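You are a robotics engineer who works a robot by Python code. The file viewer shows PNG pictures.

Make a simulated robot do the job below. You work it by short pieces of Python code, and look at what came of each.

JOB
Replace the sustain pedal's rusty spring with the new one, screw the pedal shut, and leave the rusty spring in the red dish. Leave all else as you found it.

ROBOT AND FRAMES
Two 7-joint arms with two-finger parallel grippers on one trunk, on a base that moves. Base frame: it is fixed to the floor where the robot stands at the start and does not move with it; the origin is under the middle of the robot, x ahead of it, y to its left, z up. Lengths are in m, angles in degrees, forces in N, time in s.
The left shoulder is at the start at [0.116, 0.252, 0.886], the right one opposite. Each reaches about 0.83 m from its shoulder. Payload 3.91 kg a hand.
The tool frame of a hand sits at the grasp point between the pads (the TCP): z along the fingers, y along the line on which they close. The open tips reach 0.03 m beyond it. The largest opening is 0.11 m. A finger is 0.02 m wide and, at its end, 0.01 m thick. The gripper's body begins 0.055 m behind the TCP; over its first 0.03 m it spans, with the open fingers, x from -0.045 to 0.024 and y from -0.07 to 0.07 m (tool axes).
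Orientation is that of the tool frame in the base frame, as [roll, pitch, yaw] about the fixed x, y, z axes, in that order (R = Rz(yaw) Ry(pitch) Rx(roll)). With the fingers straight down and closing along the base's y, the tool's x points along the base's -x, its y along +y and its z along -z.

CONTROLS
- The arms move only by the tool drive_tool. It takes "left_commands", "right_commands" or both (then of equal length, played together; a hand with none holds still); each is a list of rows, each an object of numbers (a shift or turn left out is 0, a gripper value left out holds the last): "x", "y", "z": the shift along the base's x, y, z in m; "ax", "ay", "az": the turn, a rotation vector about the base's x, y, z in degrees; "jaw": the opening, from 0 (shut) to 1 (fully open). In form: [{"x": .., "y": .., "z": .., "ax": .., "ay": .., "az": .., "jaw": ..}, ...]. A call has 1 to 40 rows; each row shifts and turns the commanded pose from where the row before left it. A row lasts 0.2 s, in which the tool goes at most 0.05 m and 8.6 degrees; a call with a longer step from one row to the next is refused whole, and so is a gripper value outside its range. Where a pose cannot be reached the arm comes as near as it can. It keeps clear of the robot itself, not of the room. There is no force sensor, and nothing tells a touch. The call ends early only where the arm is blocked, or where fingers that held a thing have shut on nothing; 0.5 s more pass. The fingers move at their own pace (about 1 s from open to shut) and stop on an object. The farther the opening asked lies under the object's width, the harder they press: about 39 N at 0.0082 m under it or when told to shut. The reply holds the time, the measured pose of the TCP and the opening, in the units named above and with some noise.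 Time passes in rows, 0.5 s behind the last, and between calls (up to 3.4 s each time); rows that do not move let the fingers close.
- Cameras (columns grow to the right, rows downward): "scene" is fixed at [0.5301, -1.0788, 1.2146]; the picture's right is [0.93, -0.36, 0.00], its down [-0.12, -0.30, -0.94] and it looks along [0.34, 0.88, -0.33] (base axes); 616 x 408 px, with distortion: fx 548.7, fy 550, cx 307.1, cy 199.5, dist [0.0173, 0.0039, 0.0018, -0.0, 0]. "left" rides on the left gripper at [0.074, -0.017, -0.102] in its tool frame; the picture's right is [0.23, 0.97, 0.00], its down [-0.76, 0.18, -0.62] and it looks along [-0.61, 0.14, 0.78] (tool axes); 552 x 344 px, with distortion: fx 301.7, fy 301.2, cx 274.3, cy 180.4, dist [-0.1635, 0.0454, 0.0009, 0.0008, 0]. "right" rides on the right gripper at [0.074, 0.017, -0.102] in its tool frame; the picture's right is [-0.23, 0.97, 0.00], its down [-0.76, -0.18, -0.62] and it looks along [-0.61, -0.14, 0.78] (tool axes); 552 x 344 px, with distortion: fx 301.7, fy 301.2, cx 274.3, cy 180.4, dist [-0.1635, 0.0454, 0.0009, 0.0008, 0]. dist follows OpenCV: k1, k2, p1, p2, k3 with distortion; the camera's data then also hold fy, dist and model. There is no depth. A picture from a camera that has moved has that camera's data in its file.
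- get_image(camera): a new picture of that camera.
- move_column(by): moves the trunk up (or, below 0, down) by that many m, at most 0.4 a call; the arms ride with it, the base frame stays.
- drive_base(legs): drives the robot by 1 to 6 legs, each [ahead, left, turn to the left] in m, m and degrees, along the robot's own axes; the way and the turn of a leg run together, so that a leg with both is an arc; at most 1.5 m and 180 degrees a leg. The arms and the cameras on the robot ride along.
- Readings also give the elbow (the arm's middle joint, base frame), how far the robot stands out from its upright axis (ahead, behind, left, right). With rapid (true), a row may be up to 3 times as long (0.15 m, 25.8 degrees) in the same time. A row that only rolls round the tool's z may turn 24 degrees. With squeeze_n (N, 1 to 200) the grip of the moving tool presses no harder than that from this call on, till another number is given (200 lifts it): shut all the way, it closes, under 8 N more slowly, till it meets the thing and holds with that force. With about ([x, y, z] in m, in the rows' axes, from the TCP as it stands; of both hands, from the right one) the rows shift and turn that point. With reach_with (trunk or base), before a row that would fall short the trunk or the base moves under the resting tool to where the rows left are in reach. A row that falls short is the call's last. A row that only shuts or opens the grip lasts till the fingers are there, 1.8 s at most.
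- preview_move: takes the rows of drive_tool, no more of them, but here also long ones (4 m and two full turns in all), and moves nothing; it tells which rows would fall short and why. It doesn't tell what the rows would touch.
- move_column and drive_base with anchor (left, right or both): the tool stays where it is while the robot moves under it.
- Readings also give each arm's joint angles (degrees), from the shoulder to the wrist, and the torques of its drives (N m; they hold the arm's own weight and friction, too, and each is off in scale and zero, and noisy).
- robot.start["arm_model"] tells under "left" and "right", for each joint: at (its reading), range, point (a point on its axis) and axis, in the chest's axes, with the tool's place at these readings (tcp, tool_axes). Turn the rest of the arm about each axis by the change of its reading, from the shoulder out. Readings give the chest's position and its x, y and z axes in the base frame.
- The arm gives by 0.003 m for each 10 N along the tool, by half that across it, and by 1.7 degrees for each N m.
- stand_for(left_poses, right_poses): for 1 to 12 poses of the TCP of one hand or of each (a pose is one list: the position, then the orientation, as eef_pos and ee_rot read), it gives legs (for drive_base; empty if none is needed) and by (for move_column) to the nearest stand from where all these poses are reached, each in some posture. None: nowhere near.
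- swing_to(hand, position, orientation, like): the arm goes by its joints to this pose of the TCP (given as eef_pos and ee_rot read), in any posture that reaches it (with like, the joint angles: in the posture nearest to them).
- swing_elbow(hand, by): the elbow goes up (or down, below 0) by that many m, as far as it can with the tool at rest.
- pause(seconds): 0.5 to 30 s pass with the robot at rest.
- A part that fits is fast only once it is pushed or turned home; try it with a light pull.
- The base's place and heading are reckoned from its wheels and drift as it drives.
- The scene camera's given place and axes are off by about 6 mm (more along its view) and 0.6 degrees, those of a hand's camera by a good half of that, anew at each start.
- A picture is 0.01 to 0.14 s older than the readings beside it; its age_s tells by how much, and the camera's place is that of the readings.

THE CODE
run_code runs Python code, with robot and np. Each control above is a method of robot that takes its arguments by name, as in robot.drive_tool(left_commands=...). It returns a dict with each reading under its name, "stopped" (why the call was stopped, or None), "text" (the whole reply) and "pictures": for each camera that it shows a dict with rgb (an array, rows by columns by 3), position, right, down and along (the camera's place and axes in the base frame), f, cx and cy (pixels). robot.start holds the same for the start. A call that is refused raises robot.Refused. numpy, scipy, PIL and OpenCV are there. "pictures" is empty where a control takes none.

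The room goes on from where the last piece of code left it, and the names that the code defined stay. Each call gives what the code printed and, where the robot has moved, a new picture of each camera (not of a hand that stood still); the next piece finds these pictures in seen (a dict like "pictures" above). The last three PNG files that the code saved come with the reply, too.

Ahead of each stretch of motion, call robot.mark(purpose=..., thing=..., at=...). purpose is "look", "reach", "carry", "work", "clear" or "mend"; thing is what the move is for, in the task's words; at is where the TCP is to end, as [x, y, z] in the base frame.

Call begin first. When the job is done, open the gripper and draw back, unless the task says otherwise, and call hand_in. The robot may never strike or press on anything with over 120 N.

Request:
begin()

```text
The code runs in /workdir/runs/start0.
time: 0.0
left_eef_pos: [0.516, 0.327, 1.0106]
left_ee_rot: [180.0, 0.0, -179.9]
left_gripper_width: 0.1098
left_joint angles: [15.2, 137.6, 49.8, 84.5, 131.2, -103.3, 30.7]
left_joint torques: [12.88, 6.67, 5.9, -5.25, -0.07, 0.0, 0.02]
left_elbow: [0.2496, 0.4603, 1.1115]
right_eef_pos: [0.4221, -0.0894, 1.0381]
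right_ee_rot: [-179.9, 0.0, -180.0]
right_gripper_width: 0.1098
right_joint angles: [168.2, 22.9, -73.7, 92.4, -51.7, 115.2, -96.7]
right_joint torques: [13.09, -0.45, 5.59, -4.36, 0.1, -0.05, -0.12]
right_elbow: [0.3659, -0.3543, 1.082]
trunk travel left (down, up): [-0.15, 0.364]
robot x, y, heading: [-0.0019, 0.0017, -0.1]
stands out: [0.566, 0.324, 0.539, 0.427]
chest position: [0.1004, -0.0002, 0.9]
chest axes: [[0.7437, 0.0, -0.6685], [0.0, 1.0, 0.0], [0.6685, 0.0, 0.7437]]
at 0 s; pictures: scene, right, left
```

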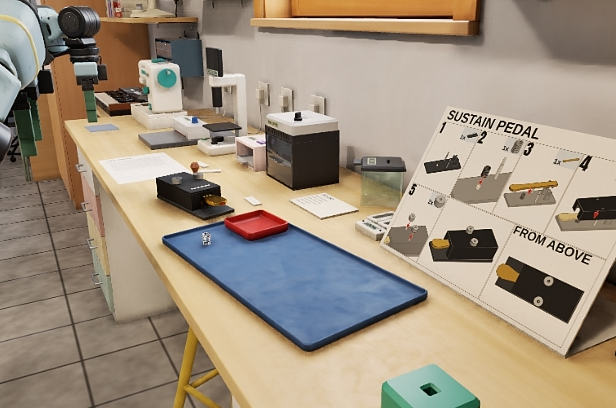

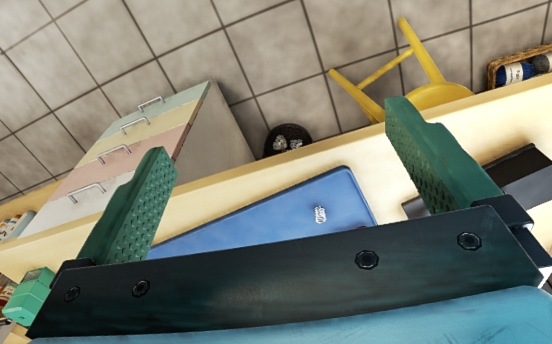

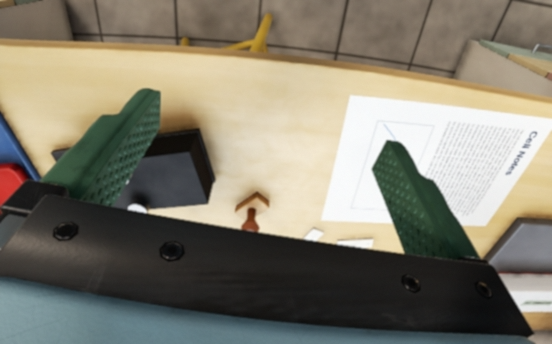

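```python
from PIL import Image
import cv2
print(robot.start.keys())
print(robot.start['text'])
print(robot.start['arm_model'])
P=robot.start['pictures']
for k,v in P.items():
    print(k,{a:b for a,b in v.items() if a!='rgb'})
def crop(img,box,s,name):
    im=Image.fromarray(np.asarray(img).astype(np.uint8)).crop(box)
    im=im.resize((int(im.width*s),int(im.height*s)),Image.LANCZOS); im.save(name)
crop(P['scene']['rgb'],(370,95,616,365),4.5,'a.png')
crop(P['scene']['rgb'],(140,150,300,260),7,'b.png')
```

```text
dict_keys(['stopped', 'text', 'time', 'left_eef_pos', 'left_ee_rot', 'left_gripper_width', 'left_joint angles', 'left_joint torques', 'left_elbow', 'right_eef_pos', 'right_ee_rot', 'right_gripper_width', 'right_joint angles', 'right_joint torques', 'right_elbow', 'trunk travel left (down, up)', 'robot x, y, heading', 'stands out', 'chest position', 'chest axes', 'pictures', 'arm_model'])
time: 0.0
left_eef_pos: [0.516, 0.327, 1.0106]
left_ee_rot: [180.0, 0.0, -179.9]
left_gripper_width: 0.1098
left_joint angles: [15.2, 137.6, 49.8, 84.5, 131.2, -103.3, 30.7]
left_joint torques: [12.88, 6.67, 5.9, -5.25, -0.07, 0.0, 0.02]
left_elbow: [0.2496, 0.4603, 1.1115]
right_eef_pos: [0.4221, -0.0894, 1.0381]
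right_ee_rot: [-179.9, 0.0, -180.0]
right_gripper_width: 0.1098
right_joint angles: [168.2, 22.9, -73.7, 92.4, -51.7, 115.2, -96.7]
right_joint torques: [13.09, -0.45, 5.59, -4.36, 0.1, -0.05, -0.12]
right_elbow: [0.3659, -0.3543, 1.082]
trunk travel left (down, up): [-0.15, 0.364]
robot x, y, heading: [-0.0019, 0.0017, -0.1]
stands out: [0.566, 0.324, 0.539, 0.427]
chest position: [0.1004, -0.0002, 0.9]
chest axes: [[0.7437, 0.0, -0.6685], [0.0, 1.0, 0.0], [0.6685, 0.0, 0.7437]]
{'left': {'at': [15.19, 137.65, 49.78, 84.49, 131.16, -103.35, 30.75], 'range': [[-66.0, 170.0], [-23.0, 147.0], [-147.0, 147.0], [2.0, 144.0], [-164.0, 164.0], [-115.0, 115.0], [-172.0, 172.0]], 'point': [[0.02, 0.182, 0.0], [0.02, 0.252, 0.0], [0.0007, 0.3193, 0.0712], [-0.0298, 0.4593, 0.2573], [0.009, 0.4322, 0.3486], [0.1067, 0.3284, 0.5013], [0.1434, 0.3284, 0.4604]], 'axis': [[0.0, -1.0, 0.0], [0.9651, 0.0, 0.262], [0.1936, -0.6737, -0.7132], [0.8509, 0.4772, -0.2198], [-0.4675, 0.4969, -0.7311], [-0.3796, -0.8598, -0.3417], [-0.6688, -0.0002, 0.7434]], 'slides': [False, False, False, False, False, False, False], 'tcp': [0.2337, 0.3284, 0.36], 'tool_axes': [[-0.7434, -0.0006, -0.6688], [-0.0006, 1.0, -0.0003], [0.6688, 0.0002, -0.7434]]}, 'right': {'at': [168.16, 22.95, -73.67, 92.35, -51.66, 115.16, -96.74], 'range': [[-66.0, 170.0], [-23.0, 147.0], [-147.0, 147.0], [2.0, 144.0], [-164.0, 164.0], [-115.0, 115.0], [-172.0, 172.0]], 'point': [[0.02, -0.182, 0.0], [0.02, -0.252, 0.0], [0.0389, -0.2909, 0.09], [0.0769, -0.3552, 0.3127], [0.0621, -0.2775, 0.3782], [0.019, -0.0897, 0.4589], [0.0558, -0.0897, 0.4181]], 'axis': [[0.0, -1.0, 0.0], [0.9787, 0.0, -0.2051], [0.1889, -0.3899, 0.9013], [-0.9617, -0.2589, 0.0896], [-0.206, 0.899, 0.3865], [-0.7383, 0.1165, -0.6644], [0.6689, -0.0001, -0.7433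]], 'slides': [False, False, False, False, False, False, False], 'tcp': [0.1461, -0.0897, 0.3177], 'tool_axes': [[-0.7433, -0.0008, -0.6689], [-0.0005, 1.0, -0.0006], [0.6689, -0.0001, -0.7433]]}}
scene {'position': array([ 0.5301, -1.0788,  1.2146]), 'right': array([ 0.9312, -0.3646,  0.    ]), 'down': array([-0.1193, -0.3048, -0.9449]), 'along': array([ 0.3445,  0.8799, -0.3274]), 'f': 548.7, 'cx': 307.1, 'cy': 199.5, 'fy': 550.0, 'dist': array([ 0.0173,  0.0039,  0.0018, -0.    ,  0.    ]), 'model': 'radial', 'age_s': 0.018}
right {'position': array([ 0.3503, -0.0731,  1.1403]), 'right': array([2.275e-01, 9.737e-01, 3.000e-04]), 'down': array([ 0.7614, -0.1781,  0.6234]), 'along': array([ 0.6071, -0.1416, -0.782 ]), 'f': 301.7, 'cx': 274.3, 'cy': 180.4, 'fy': 301.2, 'dist': array([-0.1635,  0.0454,  0.0009,  0.0008,  0.    ]), 'model': 'radial', 'age_s': 0.021}
left {'position': array([0.4427, 0.3106, 1.1146]), 'right': array([-2.294e-01,  9.733e-01,  4.000e-04]), 'down': array([0.7612, 0.1792, 0.6232]), 'along': array([ 0.6065,  0.1432, -0.7821]), 'f': 301.7, 'cx': 274.3, 'cy': 180.4, 'fy': 301.2, 'dist': array([-0.1635,  0.0454,  0.0009,  0.0008,  0.    ]), 'model': 'radial', 'age_s': 0.04}
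at 0 s; pictures: a.png, b.png
```

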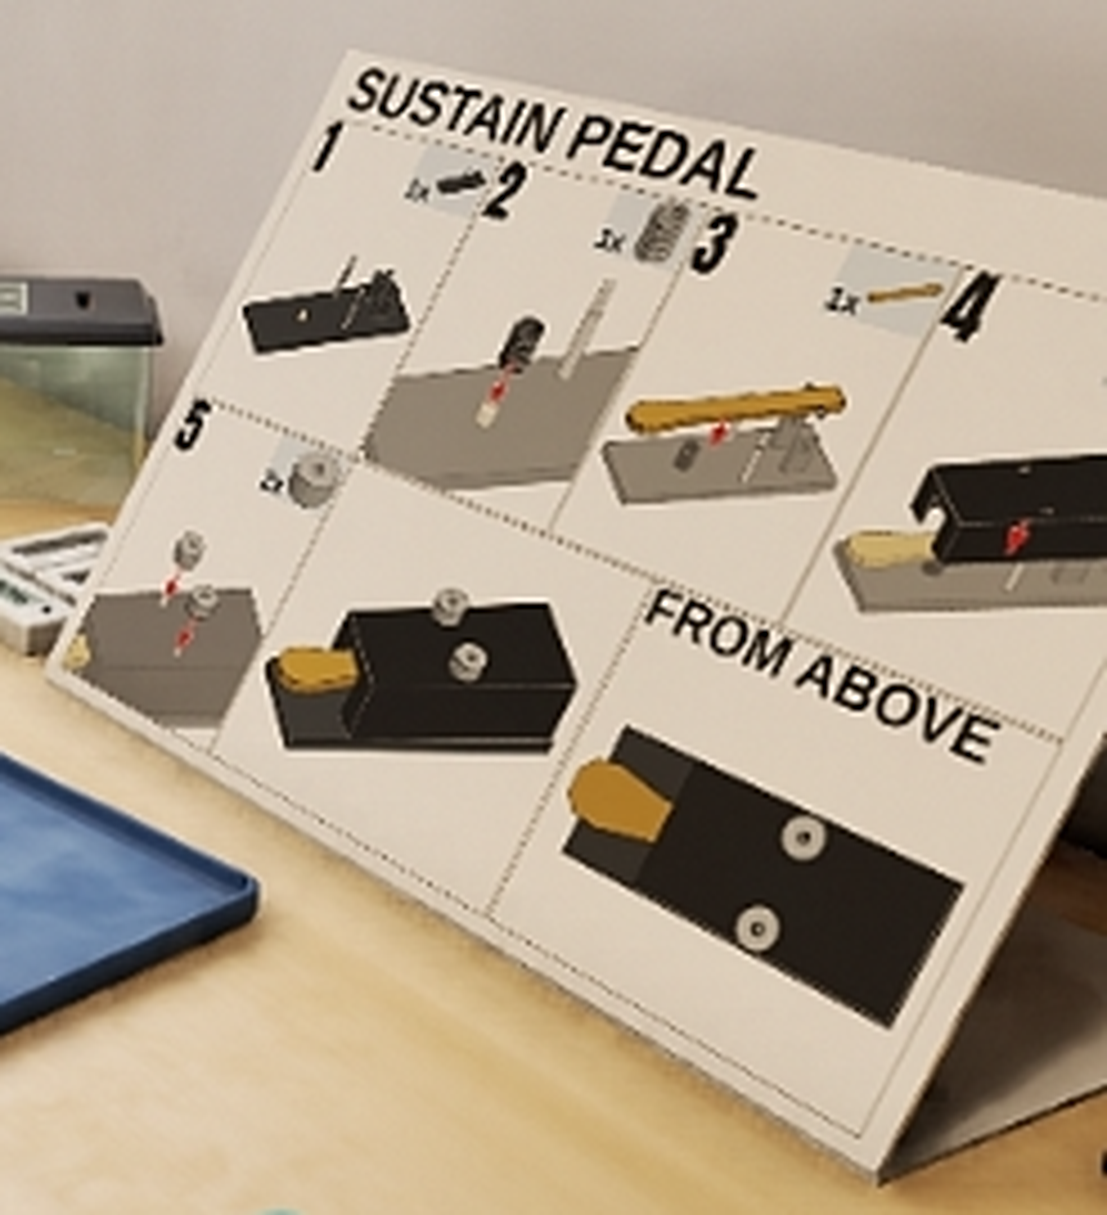

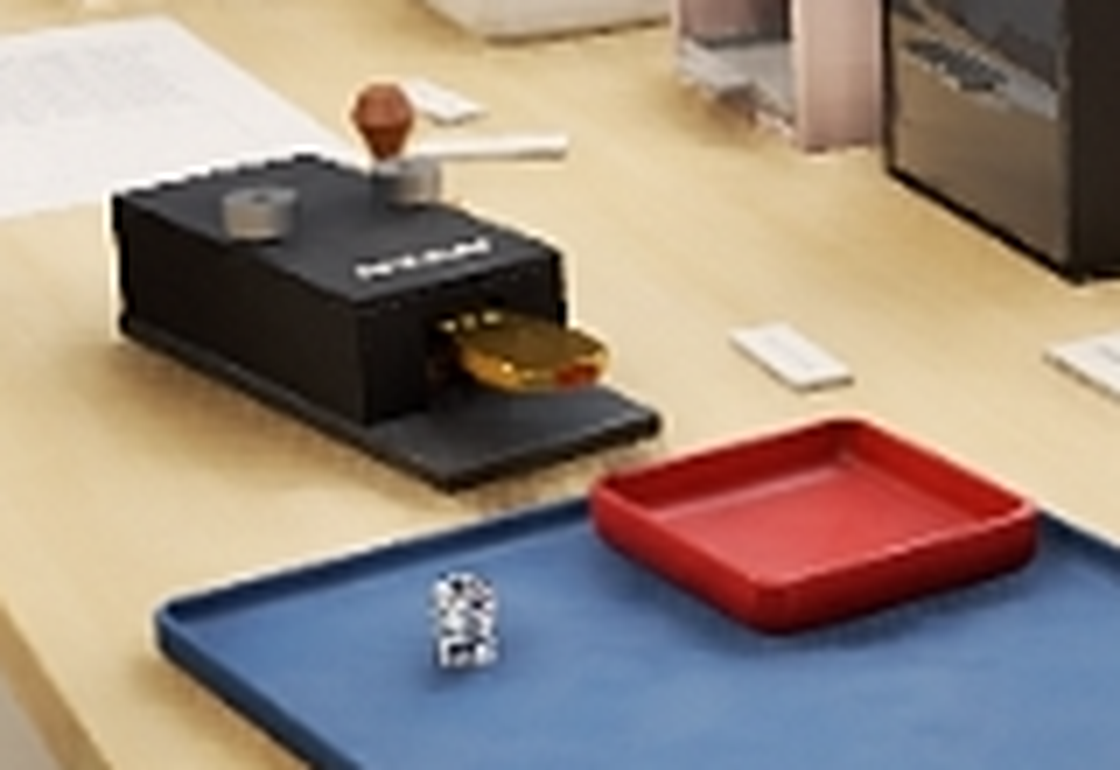

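```python
from scipy.spatial.transform import Rotation as Rot
from scipy.optimize import least_squares
from PIL import ImageDraw
def Kof(c): return np.array([[c['f'],0,c['cx']],[0,c.get('fy',c['f']),c['cy']],[0,0,1.]])
def Rof(c):
    M=np.array([c['right'],c['down'],c['along']],float)
    u,s,vt=np.linalg.svd(M); return u@vt
def ray(c,uv):
    p=cv2.undistortPointsIter(np.array([[uv]],float),Kof(c),np.array(c['dist'],float),None,None,(cv2.TERM_CRITERIA_COUNT|cv2.TERM_CRITERIA_EPS,50,1e-9))[0,0]
    d=Rof(c).T@np.array([p[0],p[1],1.]); return np.array(c['position'],float),d/np.linalg.norm(d)
def proj(c,X):
    X=np.atleast_2d(np.array(X,float)); Y=(X-np.array(c['position']))@Rof(c).T
    uv,_=cv2.projectPoints(Y,np.zeros(3),np.zeros(3),Kof(c),np.array(c['dist'],float)); return uv[:,0,:]
def onz(c,uv,z):
    o,d=ray(c,uv); return o+d*(z-o[2])/d[2]
def tri(obs):
    A=np.zeros((3,3));b=np.zeros(3)
    for c,uv in obs:
        o,d=ray(c,uv);M=np.eye(3)-np.outer(d,d);A+=M;b+=M@o
    X=np.linalg.solve(A,b)
    return X,[np.round(proj(c,X)[0]-uv,1) for c,uv in obs]
def avg(cam,n=6):
    ims=[];
    for i in range(n):
        r=robot.get_image(camera=cam); c=r['pictures'][cam]; ims.append(c)
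    c=dict(ims[-1]); c['rgb']=np.mean([np.asarray(i['rgb'],float) for i in ims],0)
    for k in ['position','right','down','along']: c[k]=np.mean([i[k] for i in ims],0)
    return c
def zoom(c,box,s,name,gamma=1.0,pts=None,lines=None,step=10):
    img=np.asarray(c['rgb'],float)
    img=(255*(img/255)**gamma).clip(0,255).astype(np.uint8)
    im=Image.fromarray(img).crop(box); im=im.resize((int(im.width*s),int(im.height*s)),Image.BICUBIC)
    d=ImageDraw.Draw(im)
    T=lambda p:((p[0]+.5-box[0])*s,(p[1]+.5-box[1])*s)
    for x in range((box[0]//step+1)*step,box[2],step):
        X=T((x,0))[0]; d.line([(X,0),(X,6)],fill=(255,0,255)); d.text((X-8,7),str(x),fill=(255,0,255))
    for y in range((box[1]//step+1)*step,box[3],step):
        Y=T((0,y))[1]; d.line([(0,Y),(6,Y)],fill=(255,0,255)); d.text((8,Y-5),str(y),fill=(255,0,255))
    if pts is not None:
        for p in pts:
            X,Y=T(p); d.line([(X-4,Y),(X+4,Y)],fill=(0,255,0)); d.line([(X,Y-4),(X,Y+4)],fill=(0,255,0))
    if lines is not None:
        for L in lines: d.line([T(p) for p in L],fill=(0,255,0))
    im.save(name)
np.set_printoptions(precision=4,suppress=True)
S0=avg('scene');R0=avg('right');L0=avg('left')
zoom(S0,(145,155,295,255),8,'a.png',0.6)
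zoom(R0,(290,120,552,260),5,'b.png',0.7)
zoom(L0,(0,100,280,250),4.5,'c.png',0.7)
```

```text
at 0 s; pictures: a.png, b.png, c.png
```

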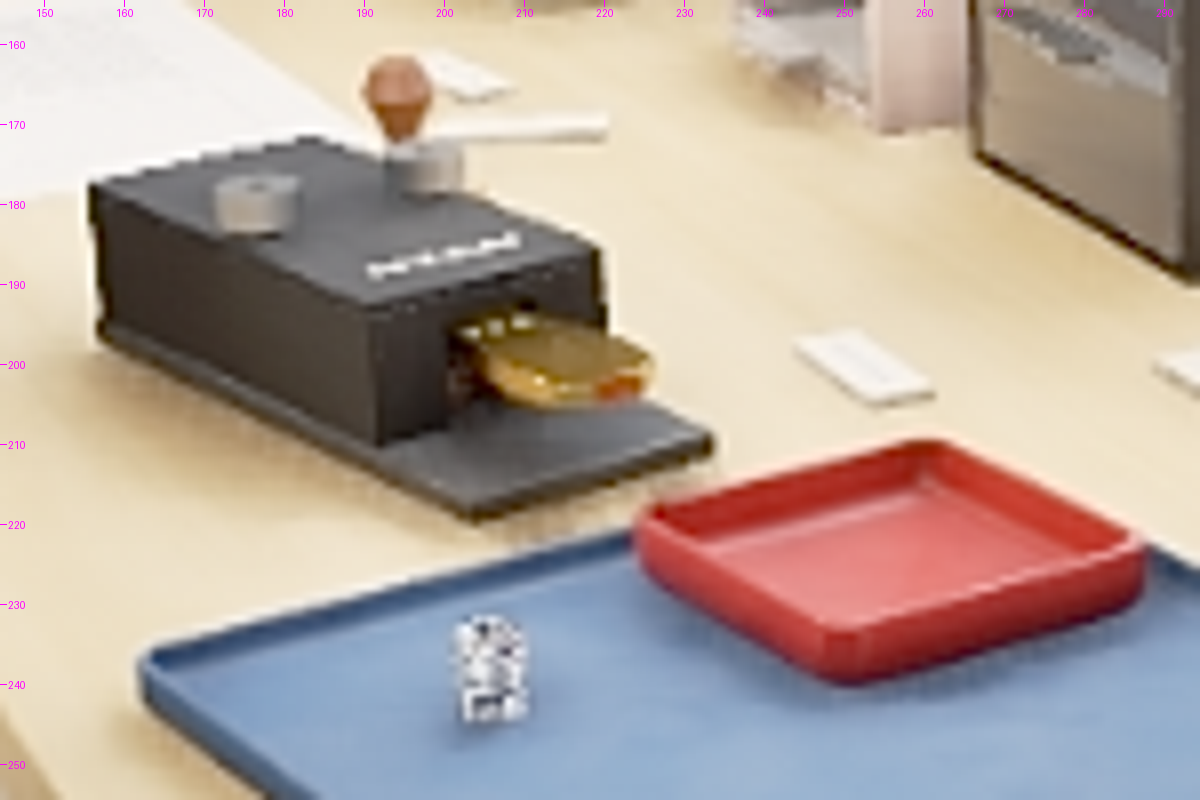

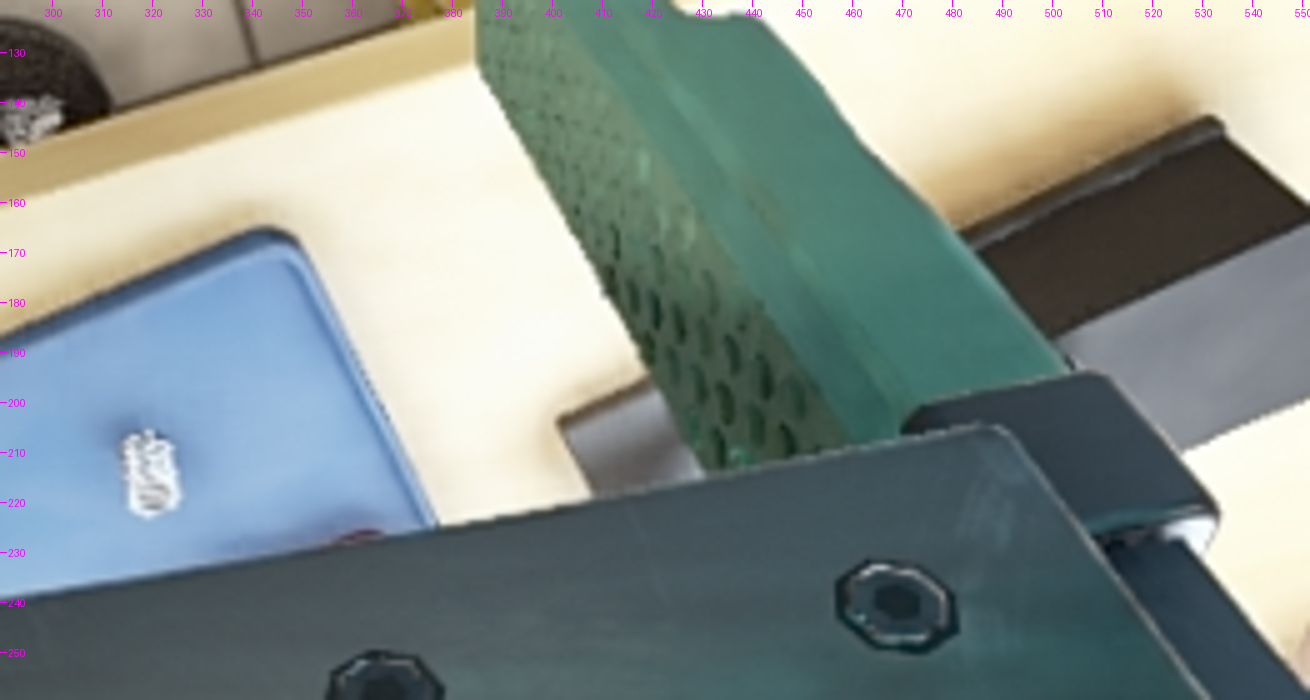

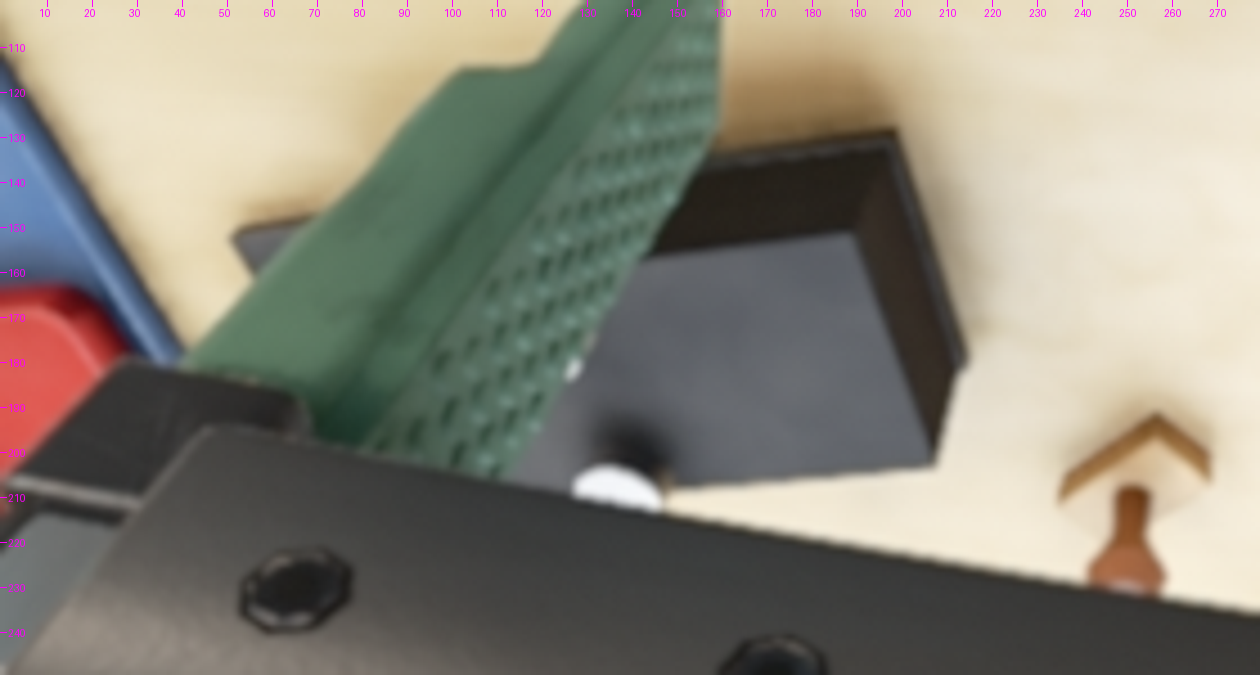

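```python
print('spring top',tri([(S0,(205.5,232.5)),(R0,(319.5,218.5))]))
print('spring bot',tri([(S0,(206,243)),(R0,(319,209))]))
print('base front near top',tri([(S0,(203.5,217)),(R0,(401,204.5)),(L0,(51,152.5))]))
print('base back near bot',tri([(S0,(156.5,197)),(R0,(532,142.5)),(L0,(198.5,128))]))
print('cover back near top',tri([(S0,(155.3,177.5)),(L0,(189,151))]))
print('cover back far top',tri([(S0,(183.5,171.2)),(L0,(207,203))]))
print('far nut top',tri([(S0,(197.5,173)),(L0,(137,209))]))
print('tray corner',tri([(S0,(162,236.5)),(R0,(347,169))]))
print('stamp knob',tri([(S0,(194,165.5)),(L0,(250,228))]))
```

```text
spring top (array([ 0.7069, -0.0814,  0.8019]), [array([-0.2,  0.3]), array([0.1, 0.4])])
spring bot (array([ 0.7071, -0.0799,  0.7794]), [array([-0.1,  0.1]), array([0. , 0.1])])
base front near top (array([0.725 , 0.0524, 0.7844]), [array([-1.8,  0.1]), array([-2.1,  0.6]), array([2.1, 2.1])])
base back near bot (array([0.6483, 0.262 , 0.7759]), [array([-2. , -0.8]), array([-4.5, -0.2]), array([2.3, 3.4])])
cover back near top (array([0.6518, 0.2574, 0.8235]), [array([-0.8,  0.7]), array([-0.2,  2.2])])
cover back far top (array([0.7263, 0.286 , 0.8248]), [array([-0.3,  0.3]), array([-0.1,  0.8])])
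far nut top (array([0.7453, 0.1968, 0.8413]), [array([-0.6,  0.7]), array([-0.2,  1.7])])
tray corner (array([ 0.6297, -0.0281,  0.785 ]), [array([-0.,  0.]), array([0. , 0.1])])
stamp knob (array([0.7649, 0.3507, 0.8197]), [array([-0. ,  0.1]), array([-0. ,  0.1])])
at 0 s; pictures: none, as the robot has not moved
```

```python
for n,uv,z in [('near nut top',(176.5,177.7),0.836),('far nut top',(197.5,173.2),0.836),('cov bn',(155.3,177.5),.824),('cov bf',(183.5,171.2),.824),('cov fn',(190.5,193),.824),('cov ff',(219.5,185.5),.824),
  ('base fn',(203.5,217),.783),('base ff',(233.5,208.5),.783),('lever tip',(221,200.5),.812),
  ('tray1',(162,236.5),.785),('tray2',(308,348),.785),('tray3',(428,292),.785),
  ('dish1',(223.5,219),.797),('dish2',(260,209),.797),('dish3',(288,222),.797),('dish4',(250,233.5),.797),('table edge',(130,235),.775),('table edge',(240,390),.775),
  ('sheet l',(381,247),.775),('sheet r',(566,358),.775),('blackbox',(294,190),.775),('blackbox',(266,174),.775)]:
    print(n,onz(S0,uv,z))
zoom(S0,(415,120,525,215),11,'a.png',0.7)
zoom(S0,(495,150,616,245),10,'b.png',0.7)
zoom(S0,(380,190,600,335),5.5,'c.png',0.7)
```

```text
near nut top [0.697  0.1996 0.836 ]
far nut top [0.7506 0.2192 0.836 ]
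cov bn [0.6542 0.2609 0.824 ]
cov bf [0.7278 0.2914 0.824 ]
cov fn [0.7132 0.1085 0.824 ]
cov ff [0.7863 0.1394 0.824 ]
base fn [0.7294 0.0553 0.783 ]
base ff [0.8042 0.0843 0.783 ]
lever tip [0.7727 0.0671 0.812 ]
tray1 [ 0.6298 -0.0279  0.785 ]
tray2 [ 0.7619 -0.4901  0.785 ]
tray3 [ 0.9981 -0.4169  0.785 ]
dish1 [ 0.7598 -0.0086  0.797 ]
dish2 [0.8491 0.022  0.797 ]
dish3 [ 0.8806 -0.0746  0.797 ]
dish4 [ 0.7902 -0.1055  0.797 ]
table edge [0.5719 0.0288 0.775 ]
table edge [ 0.6579 -0.5275  0.775 ]
sheet l [ 1.0242 -0.2138  0.775 ]
sheet r [ 1.0797 -0.6212  0.775 ]
blackbox [0.9885 0.1845 0.775 ]
blackbox [0.9647 0.3497 0.775 ]
at 0 s; pictures: a.png, b.png, c.png
```

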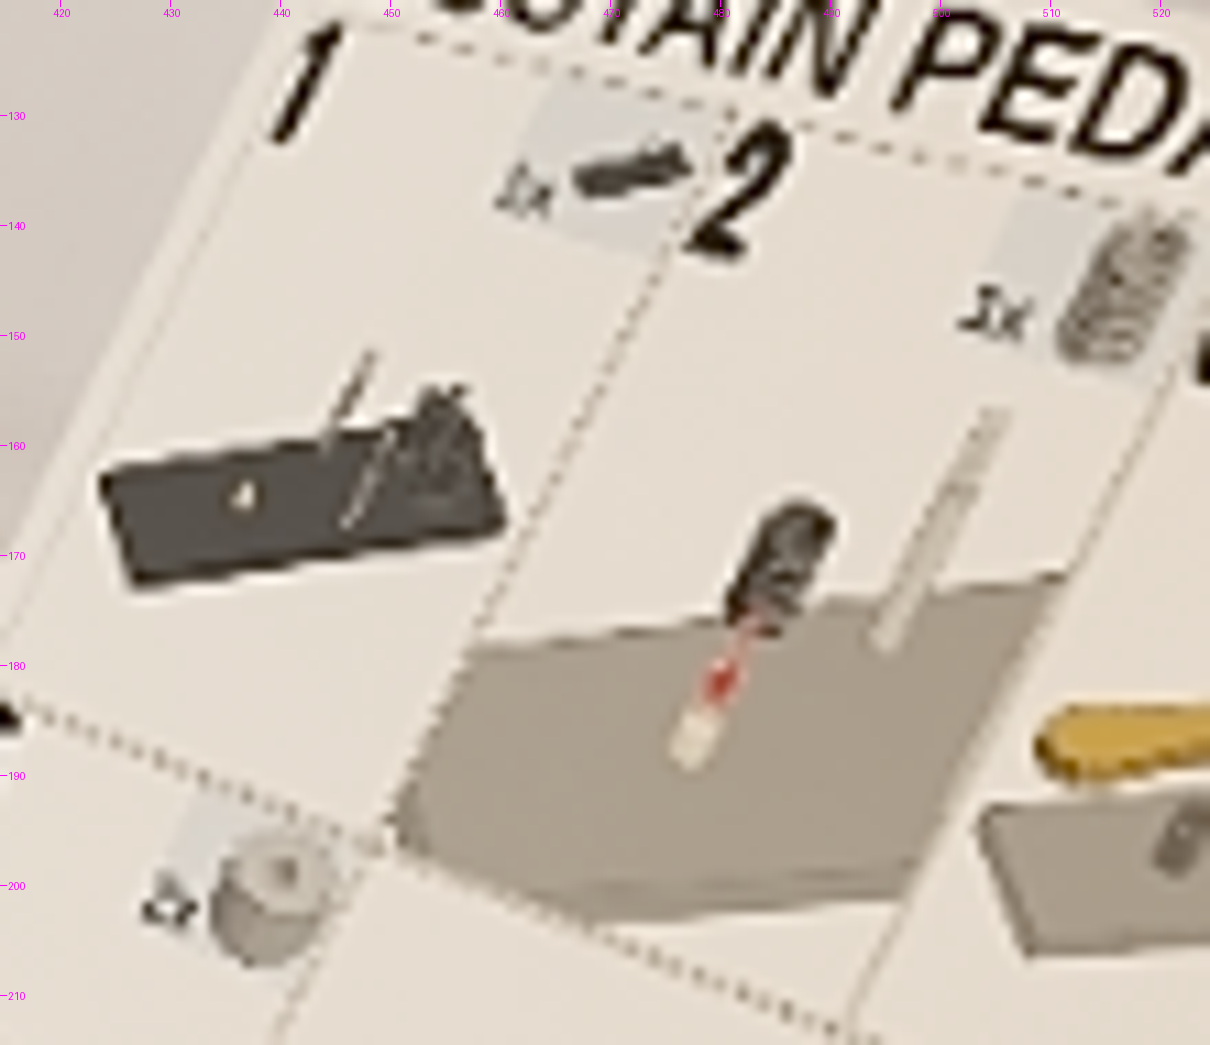

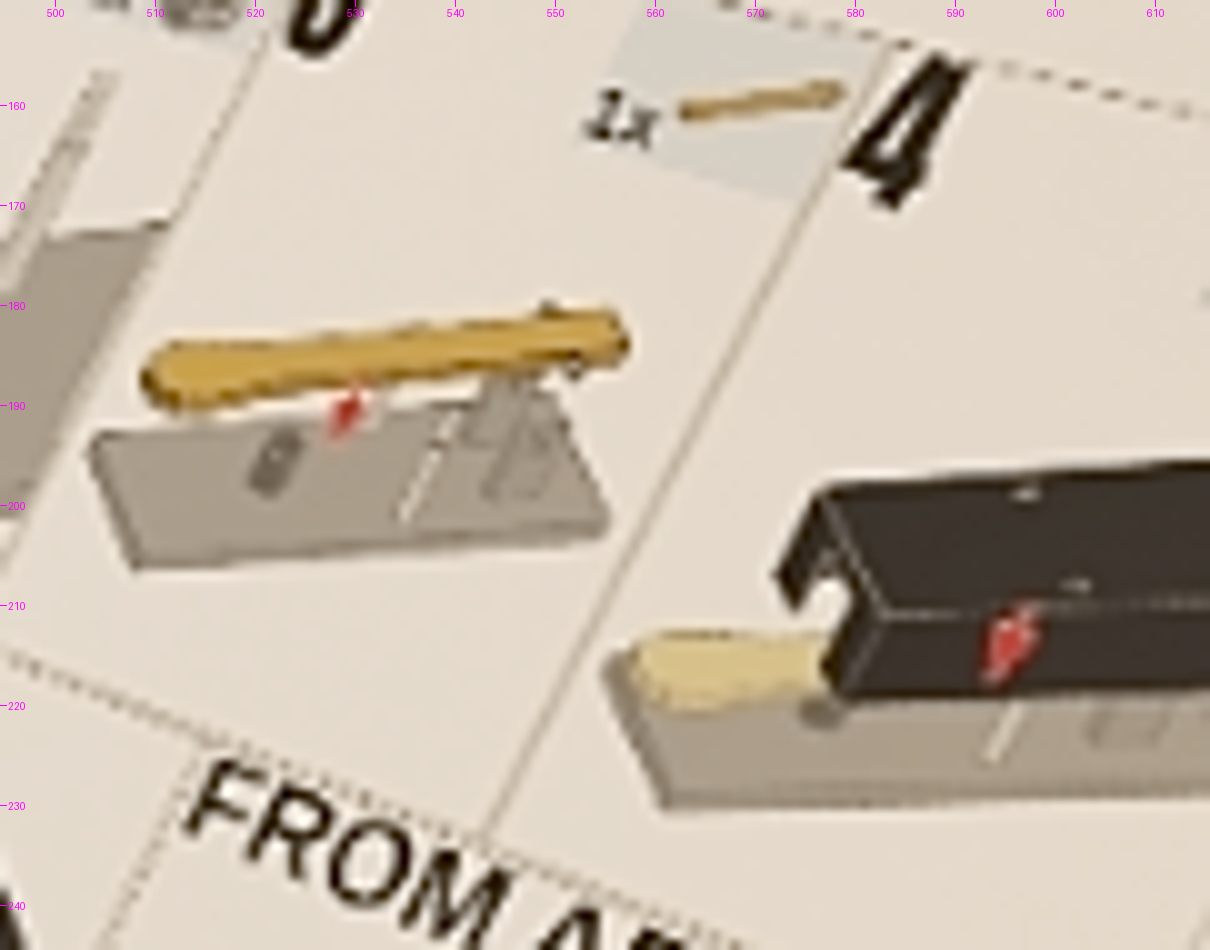

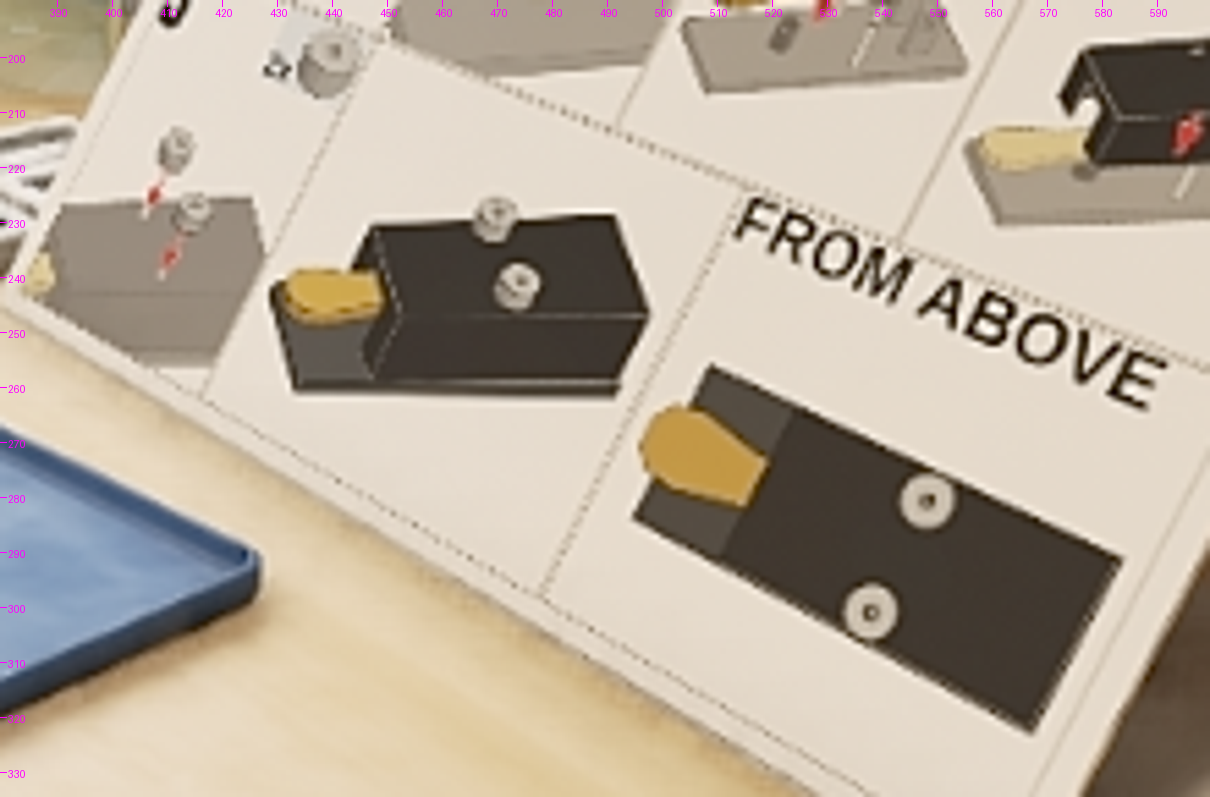

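```python
for n,c,uv,z in [('stool foot',R0,(403,20),0),('stool foot2',R0,(330,72),0),('stool foot L',L0,(267,15),0),('cab',R0,(210,80),0.0),('tedge',R0,(300,157),.775),('tedge',R0,(380,133),.775),('tedge',L0,(100,47),.775),('tedge',L0,(400,72),.775),
   ('paper',L0,(349,96),.775),('paper',L0,(322,219),.775),('stamp',L0,(252,205),.78)]:
    print(n,onz(c,uv,z))
Lp=[[0.697,0.2,0.855,180,0,-159],[0.75,0.22,0.855,180,0,-159],[0.72,0.2,0.95,180,0,111],[0.74,0.15,0.83,180,0,111],[0.65,0.05,0.81,180,0,-159]]
Rp=[[0.707,-0.08,0.81,180,0,-159],[0.82,-0.04,0.82,180,0,-159],[0.75,0.13,0.82,180,0,-159],[0.75,0.13,0.9,180,0,-159],[0.8,-0.25,0.83,180,0,-159]]
r=robot.stand_for(left_poses=Lp,right_poses=Rp); print(r['text'] if isinstance(r,dict) else r)
```

```text
stool foot [0.6228 0.3367 0.    ]
stool foot2 [0.7651 0.0497 0.    ]
stool foot L [0.6102 0.3247 0.    ]
cab [ 0.6897 -0.4098  0.    ]
tedge [ 0.5998 -0.0927  0.775 ]
tedge [0.5845 0.0248 0.775 ]
tedge [0.5622 0.1351 0.775 ]
tedge [0.5152 0.478  0.775 ]
paper [0.5593 0.4302 0.775 ]
paper [0.7661 0.466  0.775 ]
stamp [0.7566 0.3499 0.78  ]
legs: [[0.225, 0.15, 0.0]]
by: 0.1
at 0 s; pictures: scene
```

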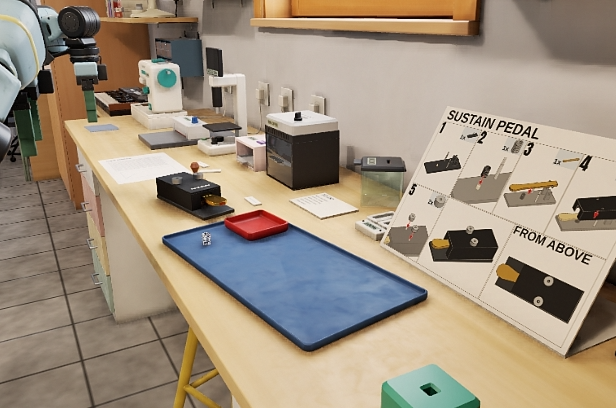

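```python
AM=robot.start['arm_model']
def fk(h,q,cp,ca,full=False):
    m=AM[h]; R=np.eye(3); t=np.zeros(3); pts=[]
    for i in range(7):
        a=np.array(m['axis'][i]); a=a/np.linalg.norm(a); p=np.array(m['point'][i])
        pts.append(R@p+t)
        Ri=Rot.from_rotvec(a*np.radians(q[i]-m['at'][i])).as_matrix()
        t=R@(p-Ri@p)+t; R=R@Ri
    C=np.array(ca).T
    pos=C@(R@np.array(m['tcp'])+t)+cp; Rt=C@R@np.array(m['tool_axes']).T
    if full: return pos,Rt,[C@p+cp for p in pts]
    return pos,Rt
def E(rpy): return Rot.from_euler('xyz',rpy,degrees=True).as_matrix()
def ik(h,pos,Rt,cp,ca,q0):
    rg=np.array(AM[h]['range']); mid=rg.mean(1); hw=(rg[:,1]-rg[:,0])/2
    def f(q):
        p,R=fk(h,q,cp,ca)
        return np.r_[(p-pos)*1000,np.degrees(Rot.from_matrix(R@Rt.T).as_rotvec())*3,0.5*((q-mid)/hw)**4]
    s=least_squares(f,np.clip(q0,rg[:,0]+.1,rg[:,1]-.1),bounds=(rg[:,0],rg[:,1]),max_nfev=150)
    return s.x,np.linalg.norm(s.fun[:6])
st=robot.start
print(fk('left',st['left_joint angles'],st['chest position'],st['chest axes']))
def chest(bx,by,hd,z,pitch,cx=0.1):
    Rz=Rot.from_euler('z',hd,degrees=True).as_matrix()
    return np.array([bx,by,0])+Rz@[cx,0,z],(Rz@Rot.from_euler('y',pitch,degrees=True).as_matrix()).T
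for cfg in [(0.22,0.08,5,1.0,30),(0.22,0.08,5,1.1,20)]:
    cp,ca=chest(*cfg); print(cfg)
    for p in Lp:
        for q0 in [st['left_joint angles'],[100,40,60,90,50,90,0]]:
            q,e=ik('left',np.array(p[:3]),E(p[3:]),cp,ca,q0); print(' L',p,q.round(),round(e,1))
    for p in Rp+[[0.72,0.2,0.92,180,0,111],[0.72,0.2,0.92,180,0,-69]]:
        q,e=ik('right',np.array(p[:3]),E(p[3:]),cp,ca,st['right_joint angles']); print(' R',p,q.round(),round(e,1))
```

```text
(array([0.5149, 0.3282, 1.0116]), array([[-1.    ,  0.0004,  0.0012],
       [ 0.0004,  1.    , -0.0016],
       [-0.0012, -0.0017, -1.    ]]))
(0.22, 0.08, 5, 1.0, 30)
 L [0.697, 0.2, 0.855, 180, 0, -159] [-52. 147.  90. 115.  98. -86.  99.] 20.4
 L [0.697, 0.2, 0.855, 180, 0, -159] [ 43. -23. -24. 132. 141. 115. 172.] 137.5
 L [0.75, 0.22, 0.855, 180, 0, -159] [-53. 147.  90. 106.  97. -87.  89.] 21.7
 L [0.75, 0.22, 0.855, 180, 0, -159] [ 55. -23. -13. 119. 147. 115. 172.] 126.6
 L [0.72, 0.2, 0.95, 180, 0, 111] [-39. 147.  90. 108. 110. -88.   2.] 30.8
 L [0.72, 0.2, 0.95, 180, 0, 111] [ 59. -23. -22. 126. 154. 115. 112.] 155.8
 L [0.74, 0.15, 0.83, 180, 0, 111] [-57. 147.  90. 112.  92. -76.   5.] 61.5
 L [0.74, 0.15, 0.83, 180, 0, 111] [121. -23. 147.   2.  43. 115. 130.] 128.9
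 L [0.65, 0.05, 0.81, 180, 0, -159] [-62. 147.  90. 127.  85. -63. 111.] 114.4
 L [0.65, 0.05, 0.81, 180, 0, -159] [129.   3. -97. 103. -82.  82. -64.] 0.0
 R [0.707, -0.08, 0.81, 180, 0, -159] [ 128.   50.  -97.  123.  -87.   86. -123.] 0.0
 R [0.82, -0.04, 0.82, 180, 0, -159] [ 128.   35.  -98.   95.  -84.   86. -137.] 0.0
 R [0.75, 0.13, 0.82, 180, 0, -159] [ 129.   12.  -98.   92.  -81.   84. -117.] 0.0
 R [0.75, 0.13, 0.9, 180, 0, -159] [ 138.   12.  -95.   89.  -73.   89. -119.] 0.0
 R [0.8, -0.25, 0.83, 180, 0, -159] [ 127.   65.  -94.  102.  -87.   92. -159.] 0.0
 R [0.72, 0.2, 0.92, 180, 0, 111] [140.   0. -94.  81. -70.  89. -25.] 0.0
 R [0.72, 0.2, 0.92, 180, 0, -69] [ 128.    2.  -79.   96.  -90.  100. -172.] 73.4
(0.22, 0.08, 5, 1.1, 20)
 L [0.697, 0.2, 0.855, 180, 0, -159] [-66. 147.  77. 117.  88. -73. 100.] 24.2
 L [0.697, 0.2, 0.855, 180, 0, -159] [131. -23. 147.  83.  66.  85. 155.] 162.8
 L [0.75, 0.22, 0.855, 180, 0, -159] [-66. 147.  77. 107.  89. -73.  90.] 25.2
 L [0.75, 0.22, 0.855, 180, 0, -159] [127. -23. 147.  64.  57.  86. 172.] 126.8
 L [0.72, 0.2, 0.95, 180, 0, 111] [-63. 147.  90. 112.  96. -85.   5.] 25.2
 L [0.72, 0.2, 0.95, 180, 0, 111] [136. -23. 147.  62.  53. 100.  89.] 155.9
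 L [0.74, 0.15, 0.83, 180, 0, 111] [-66. 147.  73. 113.  86. -59.   6.] 70.4
 L [0.74, 0.15, 0.83, 180, 0, 111] [100. -23. 147.   2.  38. 107. 129.] 122.6
 L [0.65, 0.05, 0.81, 180, 0, -159] [-66. 147.  69. 127.  78. -47. 112.] 129.9
 L [0.65, 0.05, 0.81, 180, 0, -159] [ 90. -23. 147.   2.  57. 102. 172.] 234.5
 R [0.707, -0.08, 0.81, 180, 0, -159] [ 104.   49. -101.  121. -101.   79. -122.] 0.0
 R [0.82, -0.04, 0.82, 180, 0, -159] [ 107.   34. -100.   94.  -93.   79. -136.] 0.0
 R [0.75, 0.13, 0.82, 180, 0, -159] [ 108.   11. -101.   91.  -92.   78. -116.] 0.0
 R [0.75, 0.13, 0.9, 180, 0, -159] [ 118.   12. -100.   93.  -82.   81. -116.] 0.0
 R [0.8, -0.25, 0.83, 180, 0, -159] [ 105.   64.  -96.  101.  -94.   80. -159.] 0.0
 R [0.72, 0.2, 0.92, 180, 0, 111] [120.   0. -99.  86. -79.  82. -22.] 0.0
 R [0.72, 0.2, 0.92, 180, 0, -69] [ 127.    2. -106.  102.  -90.   71. -172.] 63.8
at 0 s; pictures: none, as the robot has not moved
```

```python
robot.mark(purpose='reach',thing='sustain pedal',at=[0.705,0.45,1.01])
r=robot.move_column(by=0.12,anchor='both'); print(r['text'])
if r['stopped'] is None:
    r=robot.drive_base(legs=[[0.22,0.07,5]]); print(r['text'])
```

```text
time: 2.4
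left_eef_pos: [0.5151, 0.3276, 1.0095]
left_ee_rot: [180.0, -0.1, -179.9]
left_gripper_width: 0.1098
left_joint angles: [0.4, 134.4, 43.6, 95.2, 124.9, -86.6, 33.2]
left_joint torques: [14.55, 5.55, 6.9, -4.94, 0.04, -0.06, 0.0]
left_elbow: [0.2452, 0.4738, 1.1982]
right_eef_pos: [0.4228, -0.0902, 1.0381]
right_ee_rot: [-179.9, 0.0, -180.0]
right_gripper_width: 0.1098
right_joint angles: [151.2, 28.0, -81.9, 106.3, -61.6, 102.1, -96.9]
right_joint torques: [15.12, -0.54, 7.22, -3.9, 0.27, 0.01, -0.15]
right_elbow: [0.3567, -0.3847, 1.1477]
trunk travel left (down, up): [-0.27, 0.244]
robot x, y, heading: [-0.0019, 0.0017, -0.1]
stands out: [0.567, 0.319, 0.556, 0.445]
chest position: [0.0683, 0.0007, 1.0216]
chest axes: [[0.8173, 0.0, -0.5762], [0.0, 1.0, 0.0], [0.5762, 0.0, 0.8173]]
time: 4.4
left_eef_pos: [0.6958, 0.4513, 1.0098]
left_ee_rot: [-180.0, -0.1, -174.9]
left_gripper_width: 0.1098
left_joint angles: [0.5, 134.4, 43.7, 95.2, 124.9, -86.7, 33.2]
left_joint torques: [14.09, 6.0, 6.76, -5.0, 0.02, -0.01, 0.01]
left_elbow: [0.413, 0.573, 1.201]
right_eef_pos: [0.6388, 0.0268, 1.0389]
right_ee_rot: [180.0, 0.0, -174.8]
right_gripper_width: 0.1098
right_joint angles: [151.3, 28.0, -81.8, 106.3, -61.5, 102.1, -96.9]
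right_joint torques: [14.12, -1.09, 7.17, -3.66, 0.14, -0.07, -0.13]
right_elbow: [0.6031, -0.2693, 1.1507]
trunk travel left (down, up): [-0.27, 0.245]
robot x, y, heading: [0.2122, 0.0774, 5.1]
stands out: [0.567, 0.319, 0.557, 0.445]
chest position: [0.2796, 0.0851, 1.022]
chest axes: [[0.8139, 0.0716, -0.5766], [-0.0878, 0.9961, -0.0001], [0.5743, 0.0507, 0.8171]]
at 4 s; pictures: scene, right, left
```

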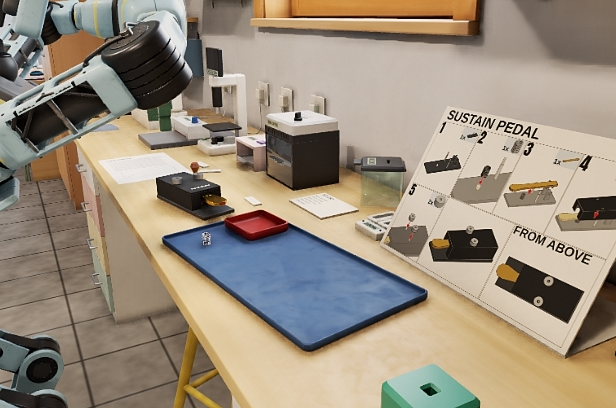

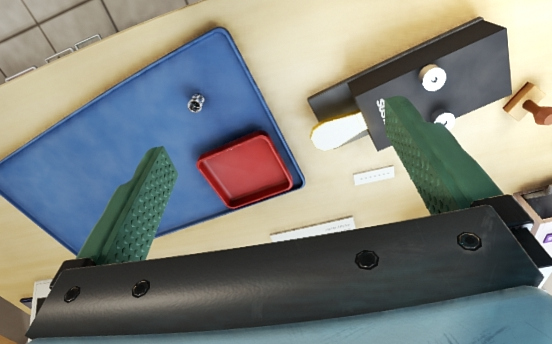

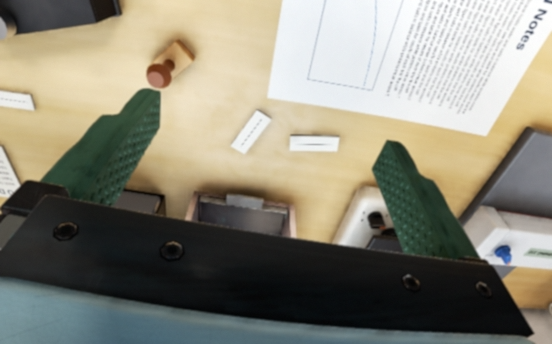

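```python
def snap(cam,n=8):
    ims=[];rs=[]
    for i in range(n):
        r=robot.get_image(camera=cam); ims.append(r['pictures'][cam]); rs.append(r)
    c=dict(ims[-1]); c['rgb']=np.mean([np.asarray(i['rgb'],float) for i in ims],0)
    for k in ['position','right','down','along']: c[k]=np.mean([i[k] for i in ims],0)
    c['name']=cam; c['r']=rs[-1]
    c['pos_sd']=np.std([i['position'] for i in ims],0)
    if cam!='scene' and cam+'_eef_pos' in rs[0]:
        c['tcp']=np.mean([r[cam+'_eef_pos'] for r in rs],0)
        c['Rt']=Rot.from_euler('xyz',[r[cam+'_ee_rot'] for r in rs],degrees=True).mean().as_matrix()
        c['w']=np.mean([r[cam+'_gripper_width'] for r in rs])
    return c
R1=snap('right');L1=snap('left')
print(R1['r']['text'],R1['pos_sd'])
for c in (R1,L1):
    if 'tcp' in c: print(c['Rt'].T@(c['position']-c['tcp']),Rof(c)@c['Rt'])
zoom(R1,(295,5,552,195),5,'a.png',0.8)
zoom(R1,(140,15,320,220),5,'b.png',0.8)
zoom(L1,(0,0,280,170),4.5,'c.png',0.8)
```

```text
taken [0. 0. 0.]
at 4 s; pictures: a.png, b.png, c.png
```

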